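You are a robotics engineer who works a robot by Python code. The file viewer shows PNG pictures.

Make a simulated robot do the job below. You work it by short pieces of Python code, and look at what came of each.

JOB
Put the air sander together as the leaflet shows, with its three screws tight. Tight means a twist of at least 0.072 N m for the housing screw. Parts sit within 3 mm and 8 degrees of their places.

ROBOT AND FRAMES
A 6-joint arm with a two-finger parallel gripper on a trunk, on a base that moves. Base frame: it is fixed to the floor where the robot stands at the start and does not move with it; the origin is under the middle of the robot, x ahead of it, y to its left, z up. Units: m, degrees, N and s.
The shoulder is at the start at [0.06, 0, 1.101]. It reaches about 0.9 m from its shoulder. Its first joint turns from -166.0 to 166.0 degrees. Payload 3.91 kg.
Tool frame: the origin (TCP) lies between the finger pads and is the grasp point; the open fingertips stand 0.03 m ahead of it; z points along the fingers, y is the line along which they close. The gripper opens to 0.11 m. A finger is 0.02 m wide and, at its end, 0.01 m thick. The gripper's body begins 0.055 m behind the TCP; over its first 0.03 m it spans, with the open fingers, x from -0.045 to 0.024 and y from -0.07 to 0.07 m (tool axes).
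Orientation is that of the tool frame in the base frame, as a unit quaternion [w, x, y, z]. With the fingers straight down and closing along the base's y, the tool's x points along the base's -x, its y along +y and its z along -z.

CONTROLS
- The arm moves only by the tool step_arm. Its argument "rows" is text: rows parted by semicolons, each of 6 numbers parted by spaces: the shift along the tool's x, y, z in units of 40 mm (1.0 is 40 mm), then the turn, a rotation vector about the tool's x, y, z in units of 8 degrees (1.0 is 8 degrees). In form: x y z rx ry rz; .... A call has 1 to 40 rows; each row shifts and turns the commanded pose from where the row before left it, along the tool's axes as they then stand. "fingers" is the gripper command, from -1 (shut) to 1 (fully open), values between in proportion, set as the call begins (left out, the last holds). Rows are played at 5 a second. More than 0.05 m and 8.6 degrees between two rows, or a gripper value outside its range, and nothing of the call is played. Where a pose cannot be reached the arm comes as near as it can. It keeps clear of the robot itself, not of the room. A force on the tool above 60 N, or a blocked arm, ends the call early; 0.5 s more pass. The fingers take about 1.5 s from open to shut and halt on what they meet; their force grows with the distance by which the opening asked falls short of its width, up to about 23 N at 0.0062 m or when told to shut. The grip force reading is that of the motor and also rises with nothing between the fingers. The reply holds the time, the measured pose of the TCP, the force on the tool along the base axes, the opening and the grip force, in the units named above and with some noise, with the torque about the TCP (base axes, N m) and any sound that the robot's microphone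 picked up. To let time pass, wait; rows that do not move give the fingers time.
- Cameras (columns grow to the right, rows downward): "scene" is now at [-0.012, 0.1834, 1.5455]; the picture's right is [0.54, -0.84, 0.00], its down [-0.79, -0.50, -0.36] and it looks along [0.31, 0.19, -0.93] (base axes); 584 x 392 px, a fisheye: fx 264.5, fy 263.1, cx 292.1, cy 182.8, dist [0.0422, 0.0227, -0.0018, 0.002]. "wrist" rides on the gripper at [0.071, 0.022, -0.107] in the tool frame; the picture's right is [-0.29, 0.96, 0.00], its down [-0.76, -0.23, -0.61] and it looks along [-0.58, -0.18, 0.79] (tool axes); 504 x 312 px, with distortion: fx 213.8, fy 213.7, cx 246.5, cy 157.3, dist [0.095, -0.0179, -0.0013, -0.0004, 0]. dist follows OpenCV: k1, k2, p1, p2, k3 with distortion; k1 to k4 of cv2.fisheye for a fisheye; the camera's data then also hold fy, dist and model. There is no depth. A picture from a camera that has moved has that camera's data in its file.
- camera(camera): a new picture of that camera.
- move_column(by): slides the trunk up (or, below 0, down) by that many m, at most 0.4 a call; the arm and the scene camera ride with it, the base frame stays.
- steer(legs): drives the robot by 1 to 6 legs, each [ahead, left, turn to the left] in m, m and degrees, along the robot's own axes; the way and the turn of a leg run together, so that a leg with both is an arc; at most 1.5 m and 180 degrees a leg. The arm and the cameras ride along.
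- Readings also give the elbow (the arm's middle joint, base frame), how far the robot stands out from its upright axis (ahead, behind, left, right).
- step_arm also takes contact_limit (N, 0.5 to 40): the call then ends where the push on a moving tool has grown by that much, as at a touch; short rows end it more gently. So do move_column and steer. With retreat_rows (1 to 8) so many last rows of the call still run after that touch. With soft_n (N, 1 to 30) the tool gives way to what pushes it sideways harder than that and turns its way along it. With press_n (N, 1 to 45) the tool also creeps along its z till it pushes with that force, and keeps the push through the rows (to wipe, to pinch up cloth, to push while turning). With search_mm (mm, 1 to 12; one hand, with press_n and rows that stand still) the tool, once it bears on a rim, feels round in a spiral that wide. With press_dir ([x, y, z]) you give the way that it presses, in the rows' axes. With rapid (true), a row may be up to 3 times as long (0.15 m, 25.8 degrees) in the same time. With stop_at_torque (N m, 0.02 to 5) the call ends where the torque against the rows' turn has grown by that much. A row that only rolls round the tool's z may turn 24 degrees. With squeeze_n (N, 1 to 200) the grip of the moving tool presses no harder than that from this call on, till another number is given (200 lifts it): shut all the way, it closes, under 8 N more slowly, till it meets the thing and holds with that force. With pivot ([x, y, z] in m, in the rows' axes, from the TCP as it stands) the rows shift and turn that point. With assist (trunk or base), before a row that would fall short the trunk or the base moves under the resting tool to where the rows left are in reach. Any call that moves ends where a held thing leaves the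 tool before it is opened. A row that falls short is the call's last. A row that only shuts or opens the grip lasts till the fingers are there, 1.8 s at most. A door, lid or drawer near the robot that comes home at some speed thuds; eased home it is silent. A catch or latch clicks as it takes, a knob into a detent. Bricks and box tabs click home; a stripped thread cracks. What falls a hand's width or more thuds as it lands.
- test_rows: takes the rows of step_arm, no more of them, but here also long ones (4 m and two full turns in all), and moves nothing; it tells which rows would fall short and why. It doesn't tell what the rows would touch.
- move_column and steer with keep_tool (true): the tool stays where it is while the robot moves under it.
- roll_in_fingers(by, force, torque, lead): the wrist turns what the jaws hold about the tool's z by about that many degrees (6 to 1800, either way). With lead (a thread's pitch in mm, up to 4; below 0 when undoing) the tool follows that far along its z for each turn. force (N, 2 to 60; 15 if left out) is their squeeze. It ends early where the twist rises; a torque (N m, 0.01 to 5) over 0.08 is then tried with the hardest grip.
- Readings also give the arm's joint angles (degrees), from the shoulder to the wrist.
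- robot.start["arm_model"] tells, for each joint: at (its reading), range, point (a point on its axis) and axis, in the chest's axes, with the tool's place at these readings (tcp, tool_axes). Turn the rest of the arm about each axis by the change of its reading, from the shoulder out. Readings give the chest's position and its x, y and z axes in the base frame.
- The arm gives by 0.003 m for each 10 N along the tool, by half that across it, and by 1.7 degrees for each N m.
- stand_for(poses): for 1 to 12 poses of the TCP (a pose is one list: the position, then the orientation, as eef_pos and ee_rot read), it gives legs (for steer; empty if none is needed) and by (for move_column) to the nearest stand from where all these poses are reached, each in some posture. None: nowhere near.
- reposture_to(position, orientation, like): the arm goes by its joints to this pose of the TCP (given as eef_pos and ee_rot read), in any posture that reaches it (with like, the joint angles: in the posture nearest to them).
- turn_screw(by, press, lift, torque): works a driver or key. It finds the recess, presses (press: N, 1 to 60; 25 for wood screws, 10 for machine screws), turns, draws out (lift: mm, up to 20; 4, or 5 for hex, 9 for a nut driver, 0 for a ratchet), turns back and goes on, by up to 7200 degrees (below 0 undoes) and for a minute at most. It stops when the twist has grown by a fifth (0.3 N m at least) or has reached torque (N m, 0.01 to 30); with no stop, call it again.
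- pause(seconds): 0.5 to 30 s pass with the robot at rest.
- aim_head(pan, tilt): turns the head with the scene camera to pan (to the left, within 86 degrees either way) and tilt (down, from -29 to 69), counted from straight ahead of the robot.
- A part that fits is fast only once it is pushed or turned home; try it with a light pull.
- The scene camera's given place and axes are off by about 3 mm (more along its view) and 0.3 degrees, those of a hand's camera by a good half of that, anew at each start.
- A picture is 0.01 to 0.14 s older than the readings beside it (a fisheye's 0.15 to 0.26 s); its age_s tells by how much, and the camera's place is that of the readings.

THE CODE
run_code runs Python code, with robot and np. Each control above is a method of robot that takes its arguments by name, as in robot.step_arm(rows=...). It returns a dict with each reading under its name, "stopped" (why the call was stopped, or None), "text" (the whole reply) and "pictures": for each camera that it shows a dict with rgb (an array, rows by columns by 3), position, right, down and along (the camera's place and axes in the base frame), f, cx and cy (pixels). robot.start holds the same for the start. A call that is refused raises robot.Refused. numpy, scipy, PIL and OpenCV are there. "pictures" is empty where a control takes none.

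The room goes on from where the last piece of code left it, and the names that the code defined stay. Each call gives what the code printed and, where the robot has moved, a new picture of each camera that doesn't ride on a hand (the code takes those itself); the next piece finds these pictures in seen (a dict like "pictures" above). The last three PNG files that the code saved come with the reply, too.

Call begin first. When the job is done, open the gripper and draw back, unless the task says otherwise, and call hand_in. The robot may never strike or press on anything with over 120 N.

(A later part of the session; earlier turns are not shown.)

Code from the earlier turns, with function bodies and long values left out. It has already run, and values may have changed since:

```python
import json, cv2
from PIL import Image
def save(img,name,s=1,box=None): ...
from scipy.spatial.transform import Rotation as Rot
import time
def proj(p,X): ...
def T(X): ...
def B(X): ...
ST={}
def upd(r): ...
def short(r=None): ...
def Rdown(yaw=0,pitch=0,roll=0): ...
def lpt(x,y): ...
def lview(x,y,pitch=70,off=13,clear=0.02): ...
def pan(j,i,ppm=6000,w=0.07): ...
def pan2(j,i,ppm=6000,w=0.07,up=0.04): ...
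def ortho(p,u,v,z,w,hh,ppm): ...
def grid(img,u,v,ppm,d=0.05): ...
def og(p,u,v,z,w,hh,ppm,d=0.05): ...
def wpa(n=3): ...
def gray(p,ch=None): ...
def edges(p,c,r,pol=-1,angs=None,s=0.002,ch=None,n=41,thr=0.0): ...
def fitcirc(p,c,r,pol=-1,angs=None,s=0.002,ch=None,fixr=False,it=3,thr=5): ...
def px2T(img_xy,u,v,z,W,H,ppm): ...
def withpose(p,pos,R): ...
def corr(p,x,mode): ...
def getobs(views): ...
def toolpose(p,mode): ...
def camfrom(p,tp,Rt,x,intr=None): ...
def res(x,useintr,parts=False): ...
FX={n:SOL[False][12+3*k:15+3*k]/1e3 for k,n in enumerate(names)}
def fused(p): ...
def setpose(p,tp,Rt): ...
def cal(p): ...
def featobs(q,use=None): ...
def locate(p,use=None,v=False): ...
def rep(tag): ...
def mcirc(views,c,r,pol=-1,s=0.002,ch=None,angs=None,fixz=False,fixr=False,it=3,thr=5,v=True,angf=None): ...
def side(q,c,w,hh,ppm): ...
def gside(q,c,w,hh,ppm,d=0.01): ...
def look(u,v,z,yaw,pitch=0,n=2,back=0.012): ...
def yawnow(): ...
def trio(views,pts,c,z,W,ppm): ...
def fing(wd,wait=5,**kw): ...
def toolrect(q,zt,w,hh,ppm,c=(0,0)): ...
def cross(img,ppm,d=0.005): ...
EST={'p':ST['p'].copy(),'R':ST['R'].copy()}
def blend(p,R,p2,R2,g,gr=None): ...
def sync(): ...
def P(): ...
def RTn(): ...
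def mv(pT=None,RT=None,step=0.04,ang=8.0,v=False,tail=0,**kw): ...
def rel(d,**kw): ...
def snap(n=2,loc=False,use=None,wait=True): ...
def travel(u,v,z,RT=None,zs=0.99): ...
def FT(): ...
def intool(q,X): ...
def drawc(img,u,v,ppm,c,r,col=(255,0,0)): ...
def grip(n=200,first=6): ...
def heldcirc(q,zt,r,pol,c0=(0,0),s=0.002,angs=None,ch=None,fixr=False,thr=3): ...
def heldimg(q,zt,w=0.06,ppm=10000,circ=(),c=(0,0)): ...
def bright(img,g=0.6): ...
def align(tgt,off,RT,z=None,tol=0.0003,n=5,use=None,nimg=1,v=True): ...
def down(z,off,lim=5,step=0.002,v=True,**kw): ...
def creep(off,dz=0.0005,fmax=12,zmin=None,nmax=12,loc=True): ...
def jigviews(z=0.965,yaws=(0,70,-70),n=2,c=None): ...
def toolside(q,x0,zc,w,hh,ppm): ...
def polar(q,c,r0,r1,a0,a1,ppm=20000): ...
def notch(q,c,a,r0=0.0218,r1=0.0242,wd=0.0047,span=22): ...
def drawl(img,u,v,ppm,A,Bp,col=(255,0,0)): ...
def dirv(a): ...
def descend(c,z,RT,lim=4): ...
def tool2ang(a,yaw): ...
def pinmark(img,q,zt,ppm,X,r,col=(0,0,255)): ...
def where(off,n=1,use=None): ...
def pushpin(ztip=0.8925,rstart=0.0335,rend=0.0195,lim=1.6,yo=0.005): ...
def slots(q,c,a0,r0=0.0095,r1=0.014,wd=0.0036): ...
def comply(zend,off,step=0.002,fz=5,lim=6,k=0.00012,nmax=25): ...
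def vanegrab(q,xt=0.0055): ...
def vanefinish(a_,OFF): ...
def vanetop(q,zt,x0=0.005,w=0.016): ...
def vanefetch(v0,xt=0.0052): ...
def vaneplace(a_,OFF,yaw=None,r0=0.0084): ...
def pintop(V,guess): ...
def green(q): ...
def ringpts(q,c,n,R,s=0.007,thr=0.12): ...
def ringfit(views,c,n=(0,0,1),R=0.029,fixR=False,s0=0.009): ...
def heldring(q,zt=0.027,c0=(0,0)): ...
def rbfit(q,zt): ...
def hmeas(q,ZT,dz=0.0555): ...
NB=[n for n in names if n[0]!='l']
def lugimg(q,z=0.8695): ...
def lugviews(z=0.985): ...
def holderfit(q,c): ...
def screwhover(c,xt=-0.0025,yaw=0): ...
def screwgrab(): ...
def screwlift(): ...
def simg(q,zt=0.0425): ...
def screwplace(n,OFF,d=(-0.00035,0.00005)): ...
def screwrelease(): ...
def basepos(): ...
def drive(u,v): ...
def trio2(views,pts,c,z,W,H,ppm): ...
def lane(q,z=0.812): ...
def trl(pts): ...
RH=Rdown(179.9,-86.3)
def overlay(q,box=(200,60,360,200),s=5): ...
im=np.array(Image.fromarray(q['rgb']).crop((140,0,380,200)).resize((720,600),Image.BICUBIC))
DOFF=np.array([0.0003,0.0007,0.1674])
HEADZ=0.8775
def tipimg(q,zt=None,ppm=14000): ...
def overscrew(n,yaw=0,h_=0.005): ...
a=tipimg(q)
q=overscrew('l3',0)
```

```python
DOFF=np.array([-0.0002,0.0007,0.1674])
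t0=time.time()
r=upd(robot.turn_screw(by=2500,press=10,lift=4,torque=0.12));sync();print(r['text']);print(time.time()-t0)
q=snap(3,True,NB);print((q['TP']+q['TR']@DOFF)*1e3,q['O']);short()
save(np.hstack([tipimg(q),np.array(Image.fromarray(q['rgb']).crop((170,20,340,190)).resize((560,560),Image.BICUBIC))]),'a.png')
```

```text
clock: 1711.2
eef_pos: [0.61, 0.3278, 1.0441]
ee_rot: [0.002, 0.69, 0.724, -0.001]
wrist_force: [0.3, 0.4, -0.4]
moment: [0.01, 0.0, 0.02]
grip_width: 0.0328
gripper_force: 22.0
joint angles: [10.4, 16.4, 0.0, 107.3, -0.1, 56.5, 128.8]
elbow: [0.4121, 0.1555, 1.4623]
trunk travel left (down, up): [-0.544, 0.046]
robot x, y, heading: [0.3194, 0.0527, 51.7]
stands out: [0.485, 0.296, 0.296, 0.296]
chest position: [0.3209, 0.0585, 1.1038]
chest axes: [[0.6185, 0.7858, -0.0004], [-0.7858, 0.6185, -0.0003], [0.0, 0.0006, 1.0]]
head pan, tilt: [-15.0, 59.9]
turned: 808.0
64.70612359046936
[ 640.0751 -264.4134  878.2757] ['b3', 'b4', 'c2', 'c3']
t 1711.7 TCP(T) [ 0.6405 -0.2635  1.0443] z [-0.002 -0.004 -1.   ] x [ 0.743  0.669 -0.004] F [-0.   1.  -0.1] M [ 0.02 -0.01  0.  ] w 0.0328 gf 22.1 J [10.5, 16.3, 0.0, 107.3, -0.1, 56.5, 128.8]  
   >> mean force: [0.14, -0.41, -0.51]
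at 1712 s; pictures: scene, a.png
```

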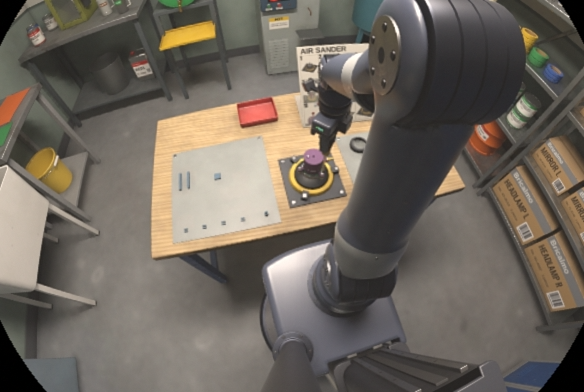

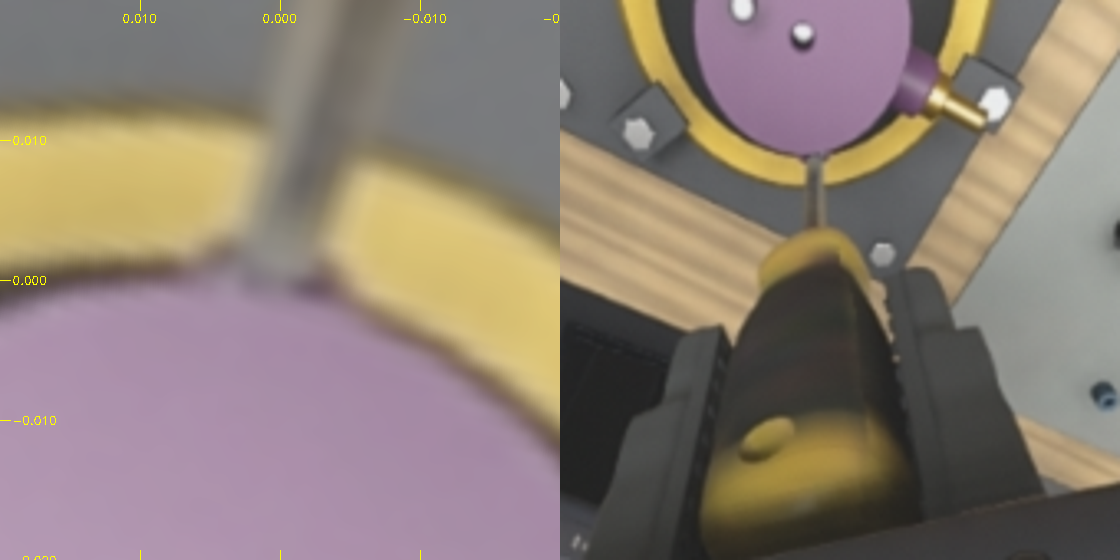

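```python
def drive_screw(n,hz,by=2500,torque=0.12,press=10,yaw=0):
    global HEADZ
    HEADZ=hz
    rel([0,0,0.005],step=0.002,contact_limit=5)
    RJ=Rdown(yaw);y0=yawnow()
    if abs(y0-yaw)>100: 
        Rm=Rdown((y0+yaw)/2);mv(np.r_[(FX[n]-Rm@DOFF)[:2],P()[2]],Rm) if np.linalg.norm((P()+RTn()@DOFF-FX[n])[:2])<0.004 else None
    if np.linalg.norm((P()+RTn()@DOFF-FX[n])[:2])<0.004: mv(np.r_[(FX[n]-RJ@DOFF)[:2],P()[2]],RJ)
    q=overscrew(n,yaw);a=tipimg(q)
    r=upd(robot.turn_screw(by=by,press=press,lift=4,torque=torque));sync();short()
    q=snap(1,True,NB);print('tip',(q['TP']+q['TR']@DOFF)*1e3,q['O'])
    return a
save(drive_screw('l3',0.8757),'a.png')
```

```text
align [ 641.8  -263.14  883.21] err [-0.26 -0.34 -2.51] rot [ 0.24 -0.12  0.03] ['b1', 'b3', 'c1', 'c2'] 0.06
 align [ 640.88 -263.64  880.19] err [0.66 0.16 0.51] rot [ 0.21 -0.05  0.05] ['b1', 'b3', 'c1', 'c2'] 0.04
 align [ 642.59 -263.62  879.7 ] err [-1.05  0.14  1.  ] rot [ 0.18 -0.12  0.02] ['b1', 'b3', 'c1', 'c2'] 0.06
 align [ 640.62 -263.23  881.72] err [ 0.92 -0.25 -1.02] rot [ 0.15 -0.07  0.03] ['b1', 'b3', 'c1', 'c2'] 0.08
 align [ 641.14 -263.5   880.79] err [ 0.4   0.03 -0.09] rot [ 0.18 -0.12  0.06] ['b1', 'b3', 'c1', 'c2'] 0.07
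t 1774.5 TCP(T) [ 0.6416 -0.2628  1.0389] z [ 0.004 -0.001 -1.   ] x [-0.86  -0.51  -0.003] F [-0.2 -0.5  0.6] M [0.02 0.02 0.01] w 0.0328 gf 22.4 J [10.4, 17.2, 0.0, 107.7, 0.0, 54.9, -39.8] STOP the twist has grown
   >> turned: 734.0 | stopped: the twist has grown
tip [ 642.7201 -262.8796  870.8243] ['b2', 'b4', 'c2', 'c3']
at 1775 s; pictures: scene, a.png
```

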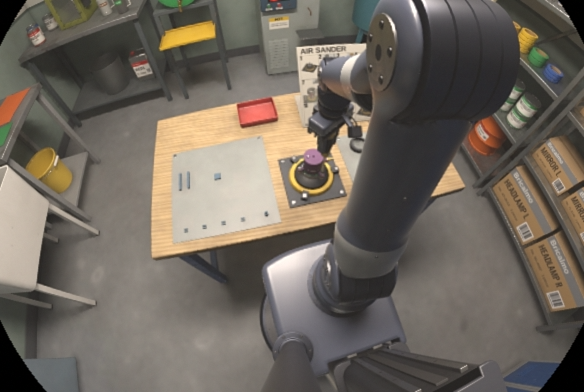

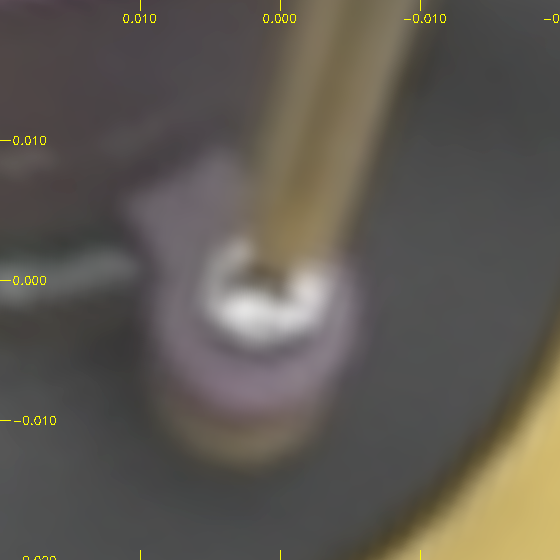

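```python
def avgFM(n=6):
    F_=[];M_=[]
    for i in range(n):
        r=upd(robot.step_arm(rows='0 0 0 0 0 0'));F_.append(T(r['wrist_force']));M_.append(T(r['moment']))
        ex=[l for l in r['text'].split('\n') if 'heard' in l]
        if ex: print(ex)
    return np.mean(F_,0),np.mean(M_,0)
def raw(dz=0,rz=0,dx=0,dy=0):
    r=upd(robot.step_arm(rows='%f %f %f 0 0 %f; 0 0 0 0 0 0'%(dx/0.04,dy/0.04,dz/0.04,rz/8)))
    EST['p']=EST['p']+EST['R']@np.array([dx,dy,dz]);EST['R']=EST['R']@Rot.from_euler('z',rz,degrees=True).as_matrix()
    ex=[l for l in r['text'].split('\n') if 'heard' in l or 'stopped' in l]
    if ex: print(ex)
    return r
def checktight(tmax=0.105,amax=40,press=8):
    F_,M0=avgFM(8);print('base',F_.round(1),M0.round(3))
    for k in range(14):
        if F_[2]>press-1: break
        raw(dz=0.0007);F_,M_=avgFM(2)
    F_,M_=avgFM(6);print('pressed',F_.round(1),M_.round(3),'z',ST['p'][2])
    a=0;j0=ST['r']['joint angles'][-1]
    while a<amax:
        d=2 if M_[2]<0.035 else 1
        raw(rz=d);a+=d;F_,M_=avgFM(5)
        if M_[2]>tmax-0.02: F_,M_=avgFM(12)
        print(' a %d dJ %.1f Mz %.3f'%(a,ST['r']['joint angles'][-1]-j0,M_[2]),F_.round(1),'z %.1f'%(ST['p'][2]*1e3),ST['r']['grip_width'])
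        if M_[2]>tmax: break
    return M_[2]
checktight()
```

```text
base [-0.4 -0.   1. ] [-0.029  0.029  0.   ]
pressed [-1.2  0.5  8.6] [-0.022  0.14   0.032] z 1.0389
 a 2 dJ 2.1 Mz 0.044 [-0.7 -0.4  8.8] z 1038.8 0.0329
 a 3 dJ 3.3 Mz 0.014 [-0.7 -0.1  8.9] z 1038.8 0.0329
 a 5 dJ 4.9 Mz 0.022 [-0.3 -0.1  8.2] z 1038.8 0.0329
 a 7 dJ 6.6 Mz 0.056 [-0.9  1.   8.9] z 1038.3 0.0329
 a 8 dJ 7.3 Mz 0.048 [-0.5  1.   9. ] z 1038.3 0.0329
 a 9 dJ 8.0 Mz 0.046 [-0.5  0.5  8.7] z 1039.0 0.0329
 a 10 dJ 9.5 Mz 0.024 [-0.5  0.7  7.7] z 1039.1 0.0329
 a 12 dJ 12.1 Mz 0.048 [-0.4  0.1  8.5] z 1038.5 0.0329
 a 13 dJ 13.3 Mz 0.024 [-0.4  0.1  8.3] z 1038.5 0.0329
 a 15 dJ 14.8 Mz 0.026 [-0.3 -0.2  8. ] z 1038.4 0.0329
 a 17 dJ 17.1 Mz 0.062 [-0.2  0.   8.1] z 1038.4 0.0329
 a 18 dJ 18.2 Mz 0.046 [-0.6 -0.2  7.9] z 1039.8 0.0329
 a 19 dJ 19.1 Mz 0.040 [-0.5  0.1  8.5] z 1038.8 0.0329
 a 20 dJ 20.2 Mz 0.050 [-0.5 -0.1  8.7] z 1038.8 0.0329
 a 21 dJ 21.3 Mz 0.058 [-0.2 -0.1  8.3] z 1038.8 0.0329
 a 22 dJ 21.9 Mz 0.058 [-0.5 -0.   8.2] z 1038.7 0.0329
 a 23 dJ 23.0 Mz 0.050 [-0.5 -0.   8.6] z 1038.7 0.0329
 a 24 dJ 24.2 Mz 0.042 [ 0.1 -0.4  7.9] z 1038.7 0.0329
 a 25 dJ 24.2 Mz 0.040 [-0.  -0.1  8.2] z 1038.1 0.0329
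 a 26 dJ 26.1 Mz 0.072 [-0.1 -0.2  8. ] z 1038.0 0.0329
 a 27 dJ 27.3 Mz 0.036 [-0.1 -0.3  8.4] z 1038.0 0.0329
 a 28 dJ 27.8 Mz 0.010 [ 0.2 -0.3  8.3] z 1037.9 0.0329
 a 30 dJ 29.8 Mz 0.066 [-0.3 -0.2  8.6] z 1038.3 0.0329
 a 31 dJ 31.1 Mz 0.043 [-0.2 -0.4  8.2] z 1038.3 0.0329
 a 32 dJ 32.2 Mz 0.026 [-0.8 -0.3  9. ] z 1039.5 0.0329
 a 34 dJ 34.1 Mz 0.022 [-0.5 -0.1  8.1] z 1038.0 0.0329
 a 36 dJ 36.5 Mz 0.028 [-0.  -0.3  8.1] z 1038.4 0.0329
 a 38 dJ 37.6 Mz 0.052 [-0.5 -0.   8.8] z 1039.3 0.0329
 a 39 dJ 39.4 Mz 0.083 [-0.7 -0.8  8.5] z 1040.0 0.0329
 a 40 dJ 40.2 Mz 0.091 [-0.6 -1.   8.6] z 1038.3 0.0329
at 1862 s; pictures: scene
```

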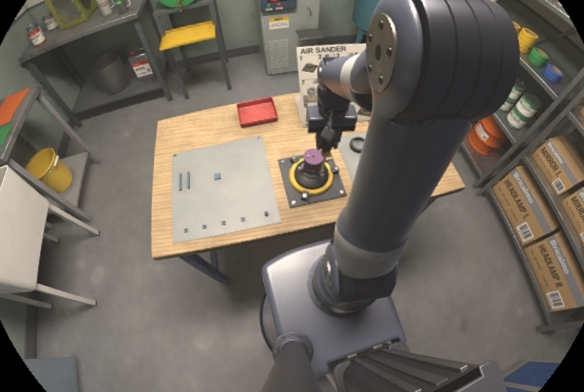

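```python
def tighten(tmax=0.115,amax=30,d0=1):
    a=0;j0=ST['r']['joint angles'][-1];M_=np.zeros(3)
    while a<amax:
        d=d0 if M_[2]<0.07 else 1
        raw(rz=d);a+=d;F_,M_=avgFM(5)
        if M_[2]>tmax-0.025: F_,M_=avgFM(14)
        print(' a %d dJ %.1f Mz %.3f'%(a,ST['r']['joint angles'][-1]-j0,M_[2]),F_.round(1),'z %.1f'%(ST['p'][2]*1e3),ST['r']['grip_width'])
        if M_[2]>tmax: break
    return M_[2]
tighten(amax=15)
```

```text
a 1 dJ 1.7 Mz 0.014 [-0.4 -1.4  8. ] z 1038.4 0.0329
 a 2 dJ 2.1 Mz 0.036 [-0.1 -0.4  7.9] z 1037.7 0.0329
 a 3 dJ 2.3 Mz 0.078 [-0.1 -0.6  8.6] z 1037.1 0.0329
 a 4 dJ 3.4 Mz 0.082 [-0.1  0.1  7.8] z 1038.6 0.0329
 a 5 dJ 4.6 Mz 0.051 [-0.4 -0.2  7.9] z 1038.6 0.0329
 a 6 dJ 5.8 Mz 0.032 [-0.2 -0.4  5.9] z 1039.3 0.0329
 a 7 dJ 7.1 Mz 0.054 [-0.  -1.2  7.9] z 1038.9 0.0329
 a 8 dJ 8.8 Mz 0.066 [-0.3 -1.5  8.3] z 1038.9 0.0329
 a 9 dJ 9.5 Mz 0.056 [-0.6 -1.5  8. ] z 1038.9 0.0329
 a 10 dJ 9.8 Mz 0.036 [-0.1 -0.5  8. ] z 1039.6 0.0329
 a 11 dJ 11.0 Mz 0.036 [-0.7 -0.5  8.6] z 1039.6 0.0329
 a 12 dJ 11.3 Mz 0.038 [-0.8 -0.3  8.7] z 1039.1 0.0329
 a 13 dJ 12.5 Mz 0.062 [-0.8 -0.2  9.1] z 1039.1 0.0329
 a 14 dJ 13.7 Mz 0.048 [-0.1 -0.1  9. ] z 1039.2 0.0329
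 a 15 dJ 14.7 Mz 0.088 [-0.4 -0.5  8.4] z 1037.7 0.0329
at 1901 s; pictures: scene
```

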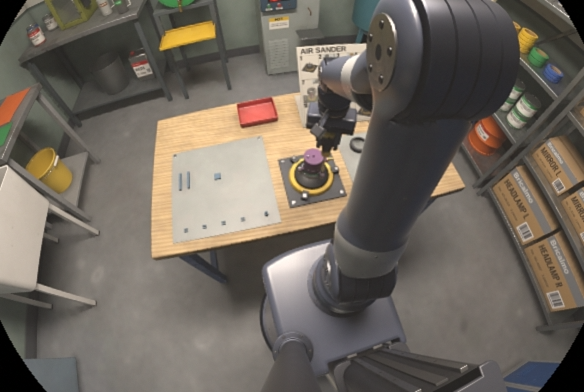

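```python
q=snap(3,True,NB);short();print((q['TP']+q['TR']@DOFF)*1e3,q['O'],yawnow())
save(np.hstack([tipimg(q),np.array(Image.fromarray(bright(q['rgb'],0.7)).crop((170,20,340,190)).resize((560,560),Image.BICUBIC))]),'a.png')
```

```text
t 1901.5 TCP(T) [ 0.6427 -0.2642  1.0377] z [ 0.003  0.    -1.   ] x [-0.909  0.416 -0.002] F [ 0.3 -0.9  8.8] M [-0.07  0.02  0.09] w 0.0329 gf 22.1 J [10.5, 17.3, 0.0, 107.7, 0.0, 54.7, 15.2]  
   >> mean force: [0.27, -0.33, 8.6]
[ 643.6331 -263.9153  871.0847] ['b1', 'b3', 'c1'] -24.58509345739674
at 1902 s; pictures: scene, a.png
```

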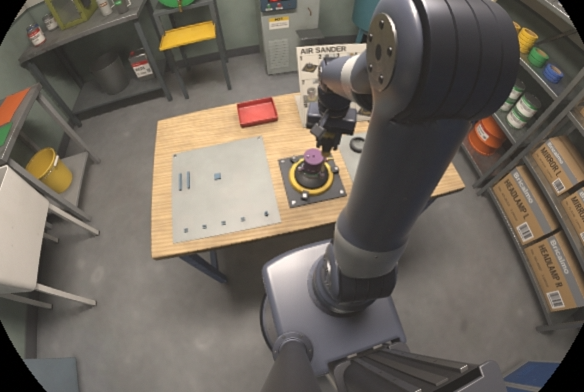

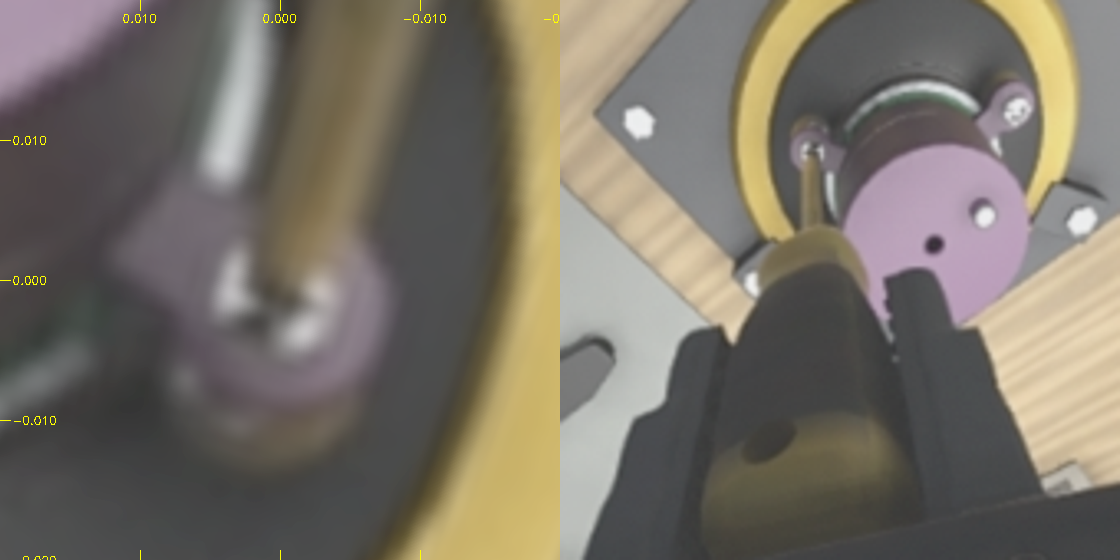

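```python
import inspect
r=robot.pause(seconds=1.0)
print(r['text'])
```

```text
clock: 1902.5
eef_pos: [0.6121, 0.3289, 1.0377]
ee_rot: [0.001, -0.225, 0.974, 0.001]
wrist_force: [-0.9, -1.1, 7.6]
mean force: [0.29, -0.4, 8.1]
moment: [-0.03, -0.03, 0.13]
grip_width: 0.0329
gripper_force: 21.9
joint angles: [10.5, 17.3, 0.0, 107.7, 0.0, 54.7, 15.1]
elbow: [0.4182, 0.156, 1.4603]
trunk travel left (down, up): [-0.544, 0.046]
robot x, y, heading: [0.3194, 0.0527, 51.7]
stands out: [0.442, 0.296, 0.296, 0.296]
chest position: [0.3211, 0.0585, 1.1045]
chest axes: [[0.6185, 0.7858, -0.0001], [-0.7858, 0.6185, -0.0003], [-0.0002, 0.0003, 1.0]]
head pan, tilt: [-15.0, 59.9]
at 1903 s; pictures: scene
```

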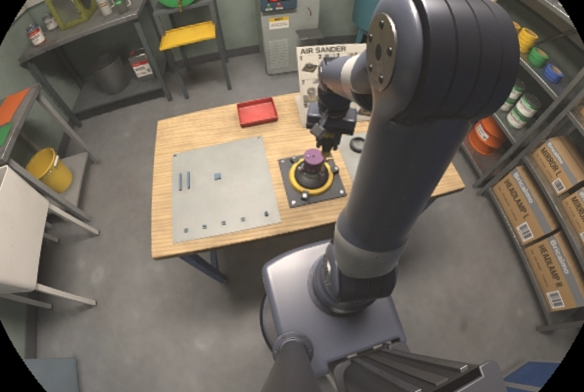

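```python
F_,M_=avgFM(12);print('now',F_.round(1),M_.round(3),ST['r']['joint angles'][-1])
raw(rz=-3);F_,M_=avgFM(16);print('unloaded',F_.round(1),M_.round(3),ST['r']['joint angles'][-1])
def dyn(th,n=10,d=1.0,**kw):
    j0=ST['r']['joint angles'][-1];R0=ST['R'].copy()
    r=upd(robot.step_arm(rows='; '.join(['0 0 0 0 0 %f'%(d/8)]*n),stop_at_torque=th,**kw))
    a=np.degrees(Rot.from_matrix(R0.T@ST['R']).as_rotvec()[2])
    EST['R']=EST['R']@Rot.from_euler('z',a,degrees=True).as_matrix()
    print('dyn th',th,'turned %.1f dJ %.1f'%(a,r['joint angles'][-1]-j0),'M',T(r['moment']).round(2),'F',T(r['wrist_force']).round(1),'z',r['eef_pos'][2],'|',r['stopped'],[l for l in r['text'].split('\n') if 'heard' in l])
    return r
r=dyn(0.08,10,1.0)
F_,M_=avgFM(12);print('after',F_.round(1),M_.round(3))
```

```text
now [-0.5 -0.6  8.1] [-0.065  0.019  0.121] 15.2
unloaded [-0.3 -0.6  8.2] [-0.107  0.03   0.011] 13.0
dyn th 0.08 turned 6.2 dJ 6.2 M [-0.03  0.04  0.  ] F [ 0.5  0.4 -0.4] z 1.0382 | stopped in row 8: the torque grew by the amount asked; the commanded pose is now the measured one []
after [-0.2 -0.3  0.7] [-0.048  0.053  0.051]
at 1917 s; pictures: scene
```

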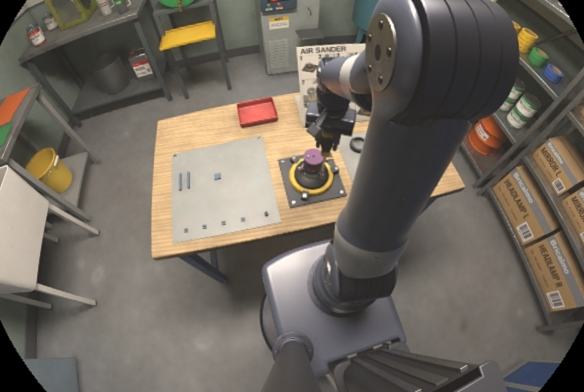

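```python
sync()
rel([0,0,0.009],step=0.002,contact_limit=5)
Ms=[];ts=[]
for i in range(50):
    r=upd(robot.step_arm(rows='0 0 0 0 0 0'));Ms.append(T(r['moment']));ts.append(r['clock'])
Ms=np.array(Ms);print(ts[0],ts[-1]);print(Ms[:,2].round(2));print(Ms.mean(0),Ms.std(0))
x=Ms[:,2]-Ms[:,2].mean();print([round(float((x[:-k]*x[k:]).mean()/x.var()),2) for k in (1,2,3,5,8)])
for th in (0.02,0.03,0.05,0.08):
    dyn(th,10,1.0);dyn(th,10,-1.0)
q=snap(3,True,NB);print('tip',(q['TP']+q['TR']@DOFF)*1e3,q['O'])
save(tipimg(q),'a.png');save(q['rgb'],'b.png',2)
```

```text
1919.1 1934.1
[-0.01  0.   -0.01  0.02 -0.01 -0.01 -0.02  0.02  0.    0.04 -0.01  0.01  0.01  0.04  0.    0.    0.02  0.   -0.04  0.02 -0.01  0.02  0.02  0.02 -0.01  0.02
  0.05 -0.01 -0.01  0.    0.   -0.01 -0.02  0.    0.01  0.02 -0.01  0.01  0.01  0.04 -0.02 -0.01  0.01  0.    0.02 -0.02  0.01  0.   -0.01  0.02]
[-0.0029  0.0007  0.0042] [0.0183 0.0196 0.0179]
[-0.16, -0.03, -0.09, -0.12, -0.15]
dyn th 0.02 turned 9.5 dJ 9.4 M [ 0.    0.01 -0.01] F [-0.8  0.6 -1.2] z 1.0463 | None []
dyn th 0.02 turned -9.6 dJ -9.6 M [-0.04  0.03 -0.02] F [ 0.4  0.1 -0.4] z 1.0464 | None []
dyn th 0.03 turned 9.7 dJ 9.7 M [ 0.02 -0.02 -0.02] F [ 0.  -0.5 -0.8] z 1.0471 | None []
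dyn th 0.03 turned -9.6 dJ -9.3 M [-0.02  0.01  0.03] F [-0.2  0.5 -0.5] z 1.048 | None []
dyn th 0.05 turned 9.8 dJ 9.7 M [-0.01 -0.01 -0.02] F [ 0.4  0.2 -0.4] z 1.0477 | None []
dyn th 0.05 turned -9.5 dJ -9.2 M [ 0.01 -0.01  0.  ] F [ 0.5  0.  -1.4] z 1.0472 | None []
dyn th 0.08 turned 9.6 dJ 9.4 M [-0.   -0.03 -0.01] F [ 1.2 -0.  -0.9] z 1.0464 | None []
dyn th 0.08 turned -10.1 dJ -10.4 M [0.   0.03 0.03] F [ 0.6 -0.1 -0.4] z 1.0463 | None []
tip [ 644.1857 -264.1903  879.0032] ['b1', 'b3', 'c1']
at 1953 s; pictures: scene, a.png, b.png
```

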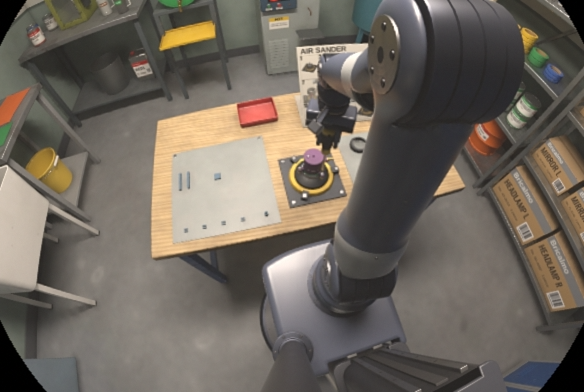

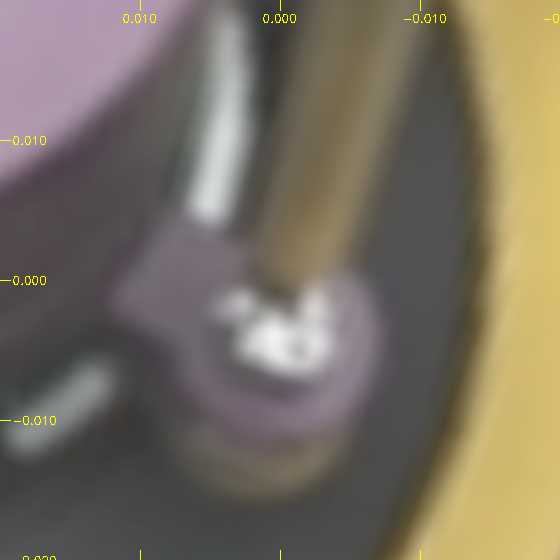

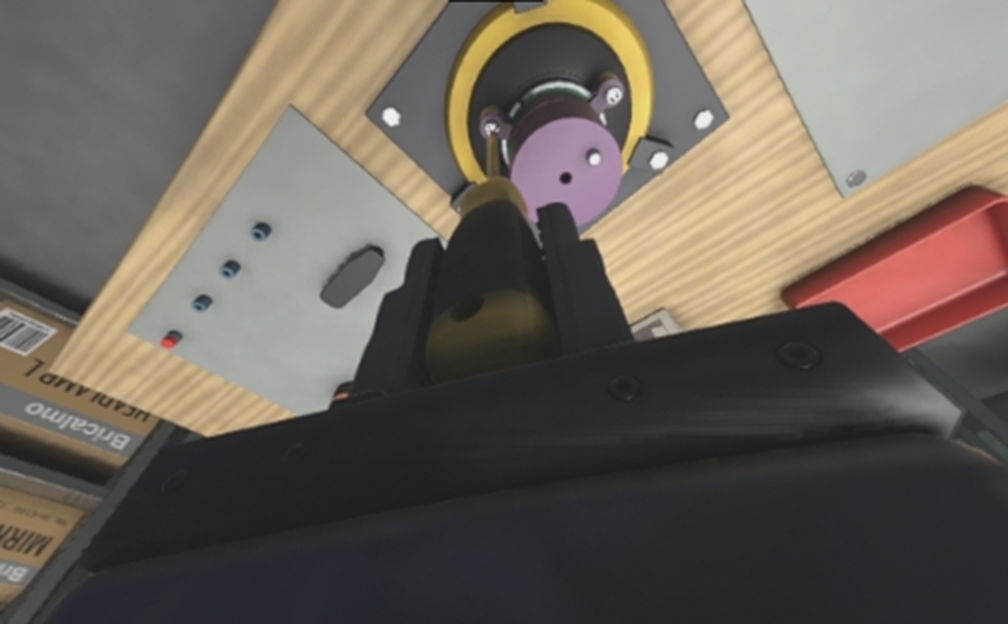

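```python
HEADZ=0.8775
mv(np.r_[P()[:2],0.945+DOFF[2]],step=0.01,contact_limit=5)
q=overscrew('l1',0)
print('tip',(q['TP']+q['TR']@DOFF)*1e3,q['O'],FT())
save(tipimg(q),'a.png');save(q['rgb'],'b.png',2);short()
```

```text
align [ 678.42 -202.82  893.37] err [ -0.7    0.52 -10.87] rot [-0.1  -0.12 -0.07] ['b1', 'b2', 'b3', 'c2'] 0.05
 align [ 678.04 -202.95  882.57] err [-0.32  0.65 -0.07] rot [-0.11 -0.09 -0.1 ] ['b1', 'b2', 'b3'] 0.06
 align [ 678.06 -202.96  882.59] err [-0.34  0.66 -0.09] rot [-0.11 -0.09 -0.1 ] ['b1', 'b2', 'b3', 'c2'] 0.06
 align [ 677.63 -200.98  882.52] err [ 0.1  -1.33 -0.02] rot [-0.12 -0.11 -0.14] ['b1', 'b2', 'b3', 'c2'] 0.05
 align [ 677.21 -202.43  883.07] err [ 0.51  0.13 -0.57] rot [-0.09 -0.03 -0.1 ] ['b1', 'b2', 'b3', 'c2'] 0.02
tip [ 677.2372 -202.4449  883.0339] ['b1', 'b2', 'b3', 'c2'] [-0.1327 -0.122  -0.62  ]
t 1966.4 TCP(T) [ 0.6775 -0.2036  1.0501] z [ 0.001  0.002 -1.   ] x [-1.    -0.001 -0.001] F [ 0.1  0.1 -1.7] M [ 0.    0.   -0.01] w 0.0329 gf 22.0 J [0.4, 20.2, 0.0, 101.2, 0.1, 58.6, 0.7]  
   >> mean force: [0.01, -0.18, -0.62]
at 1966 s; pictures: scene, a.png, b.png
```

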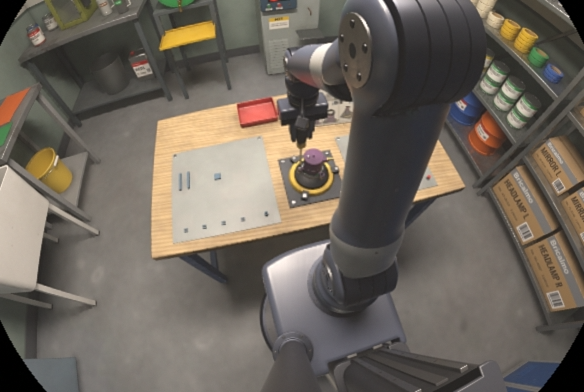

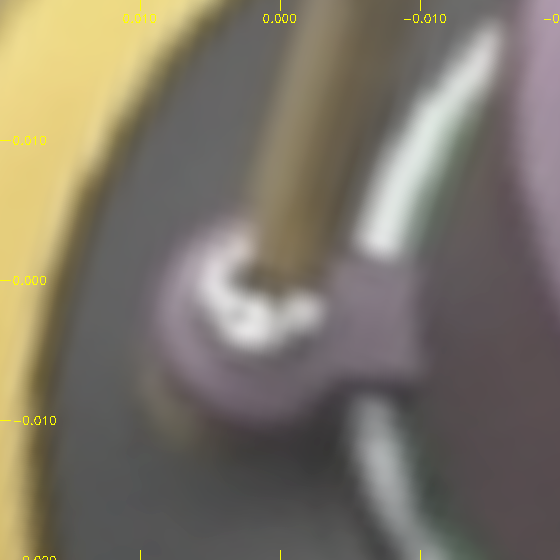

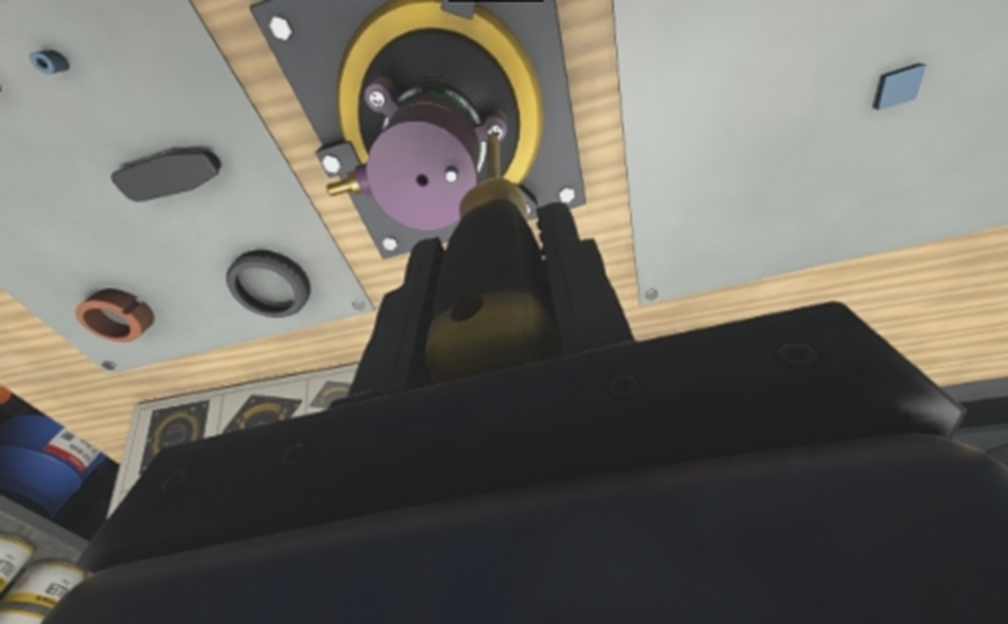

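```python
r=upd(robot.turn_screw(by=2500,press=10,lift=4,torque=0.12));sync();short()
q=snap(2,True,NB);print('tip',(q['TP']+q['TR']@DOFF)*1e3,q['O'])
save(tipimg(q),'a.png');save(q['rgb'],'b.png',2)
```

```text
t 2019.9 TCP(T) [ 0.6766 -0.2027  1.0459] z [-0.009 -0.019 -1.   ] x [ 0.547  0.837 -0.02 ] F [-0.4 -0.2 -0.3] M [0.02 0.   0.01] w 0.0326 gf 22.5 J [-0.4, 20.8, 0.0, 101.2, -1.2, 58.5, 125.4]  
   >> turned: 579.0
tip [ 675.7007 -205.8435  878.8848] ['b2', 'b4', 'c2', 'c3']
at 2020 s; pictures: scene, a.png, b.png
```

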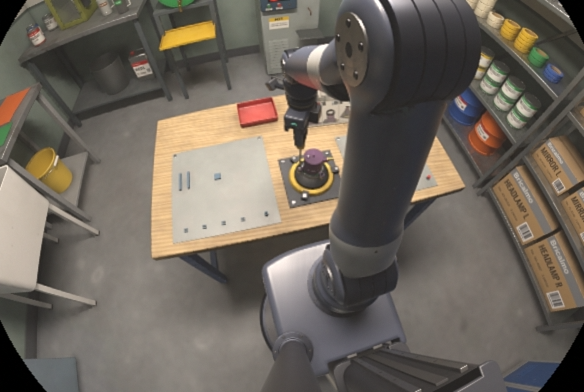

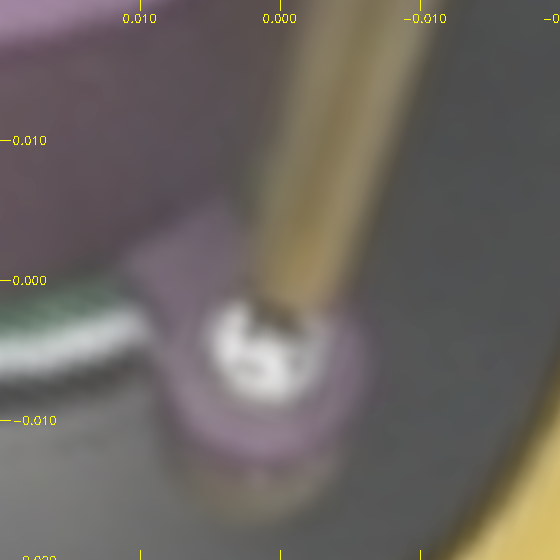

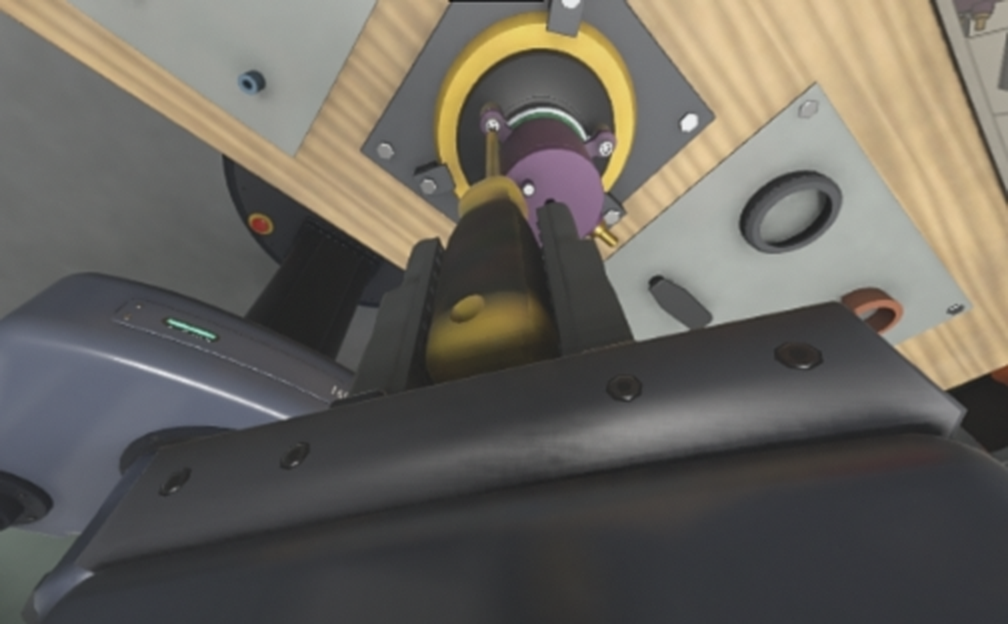

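```python
DOFF=np.array([0.0021,0.0007,0.1674])
def reaim(n,hz,yaw=0):
    global HEADZ
    HEADZ=hz
    rel([0,0,0.004],step=0.002,contact_limit=5)
    RJ=Rdown(yaw);y0=yawnow()
    def turnto(Rm):
        X=P()+RTn()@DOFF
        mv(np.r_[FX[n][:2],X[2]]-Rm@DOFF,Rm)
    if abs(y0-yaw)>100: turnto(Rdown((y0+yaw)/2))
    turnto(RJ)
    q=align(FX[n],DOFF,RJ,z=HEADZ+0.005,n=4,tol=0.0007,use=NB)
    return snap(3,True,NB)
print(yawnow())
q=reaim('l1',0.8762)
print('tip',(q['TP']+q['TR']@DOFF)*1e3,q['O'],FT())
save(tipimg(q),'a.png');short()
```

```text
-123.19543697717204
 align [ 677.24 -202.07  882.02] err [ 0.48 -0.24 -0.82] rot [ 0.08 -0.16 -0.28] ['b2', 'b3'] 0.03
tip [ 677.2037 -202.0138  882.0628] ['b2', 'b3'] [ 0.1446 -0.1918 -0.78  ]
t 2026.2 TCP(T) [ 0.6802 -0.2033  1.0494] z [-0.001 -0.002 -1.   ] x [-1.    -0.004  0.001] F [-0.1 -0.5 -0.3] M [-0.03  0.01  0.02] w 0.0326 gf 22.2 J [0.1, 20.7, 0.0, 100.7, -0.1, 58.8, 0.9]  
   >> mean force: [0.24, -0.01, -0.78]
at 2026 s; pictures: scene, a.png
```

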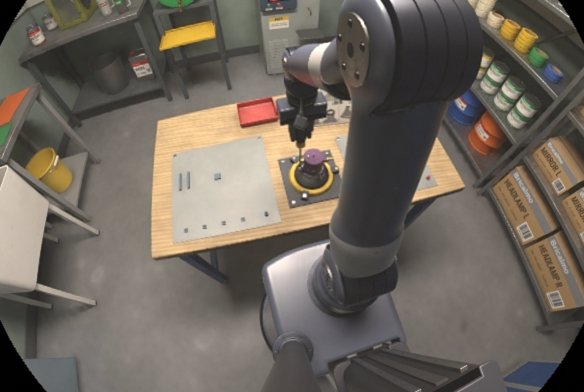

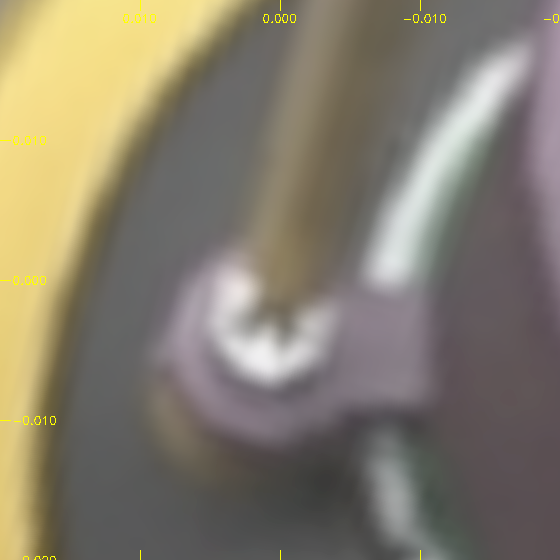

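```python
def ts(by=2500,torque=0.12,press=10):
    r=upd(robot.turn_screw(by=by,press=press,lift=4,torque=torque));sync();short()
    q=snap(2,True,NB);print('tip',(q['TP']+q['TR']@DOFF)*1e3,q['O'])
    save(tipimg(q),'a.png');return r
r=ts()
```

```text
t 2079.9 TCP(T) [ 0.6767 -0.2025  1.0437] z [-0.009 -0.025 -1.   ] x [ 0.442  0.896 -0.027] F [ 0.5 -1.  -1.1] M [-0.03  0.02 -0.02] w 0.0326 gf 21.6 J [-0.6, 21.2, 0.0, 101.2, -1.7, 58.3, 118.9]  
   >> turned: 822.0
tip [ 676.686  -204.8982  876.6572] ['b2', 'b4', 'c3']
at 2080 s; pictures: scene, a.png
```

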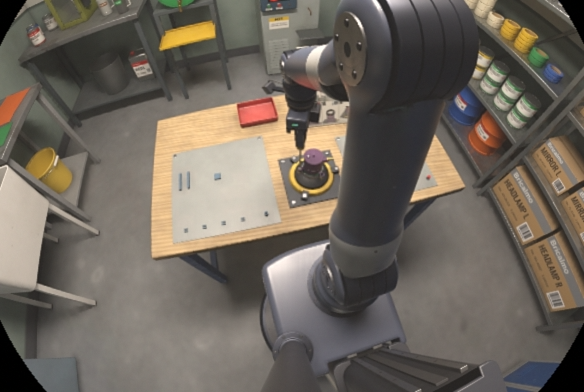

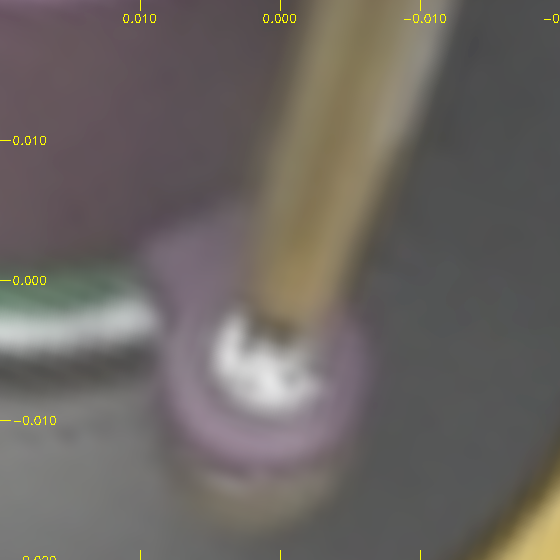

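```python
DOFF=np.array([0.0031,0.0007,0.1674])
q=reaim('l1',0.8744)
print('tip',(q['TP']+q['TR']@DOFF)*1e3,q['O'],FT())
save(tipimg(q),'b.png')
r=ts(by=700)
```

```text
align [ 678.44 -202.28  880.5 ] err [-0.72 -0.03 -1.1 ] rot [-0.05 -0.11 -0.09] ['b1', 'b2', 'b3', 'c2'] 0.04
 align [ 677.18 -201.9   880.22] err [ 0.54 -0.41 -0.82] rot [-0.11 -0.07 -0.12] ['b1', 'b2', 'b3'] 0.05
tip [ 677.1566 -201.9128  880.2285] ['b1', 'b2', 'b3', 'c2'] [ 0.4118  0.2865 -0.61  ]
t 2109.6 TCP(T) [ 0.6784 -0.2031  1.0373] z [ 0.001  0.026 -1.   ] x [ 0.04  -0.999 -0.026] F [-0.5 -0.   0.8] M [0.07 0.04 0.  ] w 0.0326 gf 22.0 J [1.1, 21.4, 0.0, 102.0, 2.0, 56.5, -93.3] STOP the twist has grown
   >> turned: 143.0 | stopped: the twist has grown
tip [ 677.4443 -201.0771  870.5221] ['b1', 'b4', 'c1', 'c3']
at 2110 s; pictures: scene, b.png, a.png
```

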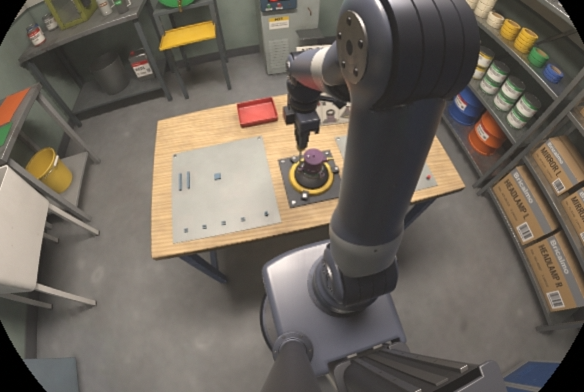

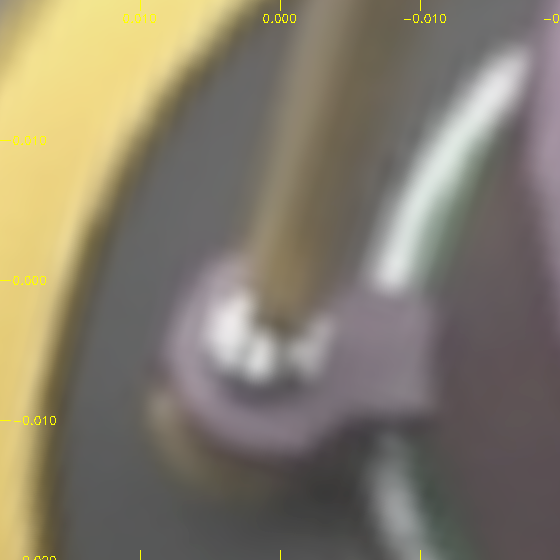

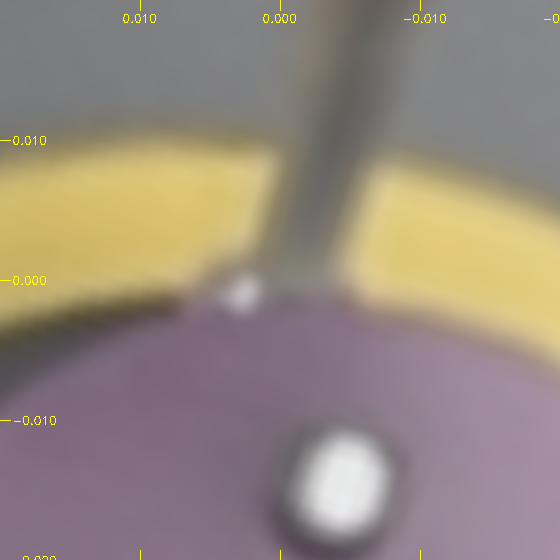

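```python
def press(f=8):
    F_,M_=avgFM(3)
    for k in range(14):
        if F_[2]>f-1: break
        raw(dz=0.0007);F_,M_=avgFM(2)
    F_,M_=avgFM(10);print('pressed',F_.round(1),M_.round(3),'z',ST['p'][2])
F_,M_=avgFM(10);print('base',F_.round(1),M_.round(3))
press(9)
r=dyn(0.09,24,1.0)
F_,M_=avgFM(12);print('after',F_.round(1),M_.round(3))
```

```text
base [-0.3  0.6  1.2] [0.055 0.032 0.011]
pressed [-0.4  0.1  8.5] [0.022 0.106 0.006] z 1.0386
dyn th 0.09 turned 6.1 dJ 6.4 M [-0.04  0.08  0.02] F [-0.8 -1.1  1.1] z 1.0387 | stopped in row 7: the torque grew by the amount asked; the commanded pose is now the measured one []
after [-0.5 -0.4  1. ] [-0.037  0.06   0.002]
at 2129 s; pictures: scene
```

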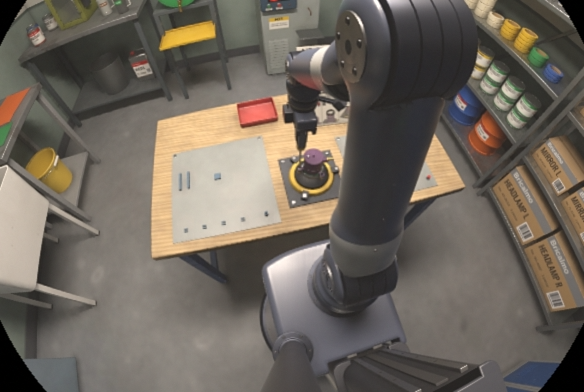

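```python
press(9)
M=tighten(tmax=0.098,amax=14,d0=1)
```

```text
pressed [-1.1  0.1  8.5] [-0.023  0.152  0.004] z 1.0385
 a 1 dJ 0.9 Mz 0.014 [-1.1  0.5  8.5] z 1038.2 0.0326
 a 2 dJ 1.7 Mz 0.018 [-0.9  0.4  8.6] z 1038.4 0.0326
 a 3 dJ 2.5 Mz 0.048 [-0.9  0.1  8.5] z 1038.6 0.0326
 a 4 dJ 3.2 Mz 0.028 [-0.3  0.2  8.7] z 1038.6 0.0326
 a 5 dJ 5.1 Mz 0.004 [-0.9 -0.   8.6] z 1038.1 0.0326
 a 6 dJ 5.3 Mz 0.004 [-0.2 -0.3  8.4] z 1039.3 0.0326
 a 7 dJ 6.2 Mz 0.042 [0.3 0.5 8.6] z 1039.3 0.0326
 a 8 dJ 8.2 Mz 0.014 [-0.2  0.1  8.7] z 1038.0 0.0326
 a 9 dJ 8.8 Mz 0.042 [-0.5 -0.   8.5] z 1038.9 0.0326
 a 10 dJ 10.0 Mz 0.016 [ 0.4 -0.1  8.3] z 1038.9 0.0326
 a 11 dJ 11.3 Mz -0.004 [0.1 0.  8.4] z 1038.1 0.0326
 a 12 dJ 11.6 Mz 0.004 [ 0.4 -0.   8.3] z 1037.6 0.0326
 a 13 dJ 12.9 Mz 0.024 [ 0.5 -0.1  8.8] z 1038.9 0.0326
 a 14 dJ 13.7 Mz 0.032 [0.2 0.1 8.3] z 1038.7 0.0326
at 2172 s; pictures: scene
```

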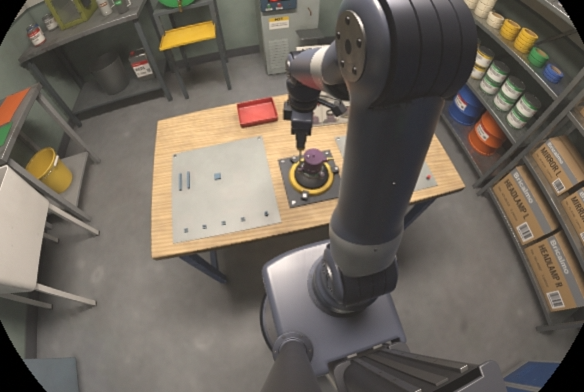

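```python
raw(rz=-1);F_,M_=avgFM(8);print('unloaded',F_.round(1),M_.round(3))
r=dyn(0.11,6,1.0)
F_,M_=avgFM(8);print('after',F_.round(1),M_.round(3))
```

```text
unloaded [-0.3 -0.4  8.3] [-0.07   0.004  0.019]
dyn th 0.11 turned 1.2 dJ 1.7 M [-0.    0.04  0.01] F [-0.9 -0.6  0.9] z 1.0382 | stopped in row 3: the torque grew by the amount asked; the commanded pose is now the measured one []
after [-0.4 -0.2  0.9] [-0.042  0.049  0.04 ]
at 2178 s; pictures: scene
```

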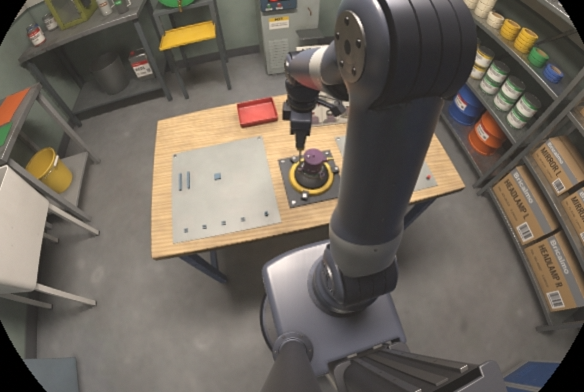

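```python
sync()
rel([0,0,0.010],step=0.002,contact_limit=5)
print(yawnow())
X=P()+RTn()@DOFF;RJ=Rdown(80)
mv(np.r_[FX['l1'][:2],X[2]+0.004]-RJ@DOFF,RJ,step=0.003,contact_limit=4)
HEADZ=0.8775
q=overscrew('l2',80)
print('tip',(q['TP']+q['TR']@DOFF)*1e3,q['O'],FT())
save(tipimg(q),'a.png');save(q['rgb'],'b.png',2);short()
```

```text
71.50131402622432
 align [ 712.04 -263.75  894.21] err [  0.57  -0.53 -11.71] rot [-0.02  0.18  0.  ] ['b2', 'b4', 'c3'] 0.05
 align [ 711.97 -264.37  880.85] err [0.64 0.08 1.65] rot [-0.03  0.1   0.01] ['b2', 'b4', 'c3'] 0.03
 align [ 712.85 -264.23  882.71] err [-0.24 -0.06 -0.21] rot [-0.03  0.15  0.03] ['b2', 'b4', 'c3'] 0.06
tip [ 712.8051 -264.2435  882.7639] ['b2', 'b4', 'c3'] [-0.0748 -0.2556 -0.7   ]
t 2191.3 TCP(T) [ 0.714  -0.2617  1.0507] z [ 0.004  0.001 -1.   ] x [-0.174 -0.985 -0.002] F [ 0.1 -0.4  0. ] M [ 0.03  0.01 -0.01] w 0.0325 gf 21.1 J [8.6, 25.3, 0.0, 93.9, 0.1, 60.6, -87.5]  
   >> mean force: [0.15, -0.22, -0.7]
at 2191 s; pictures: scene, a.png, b.png
```

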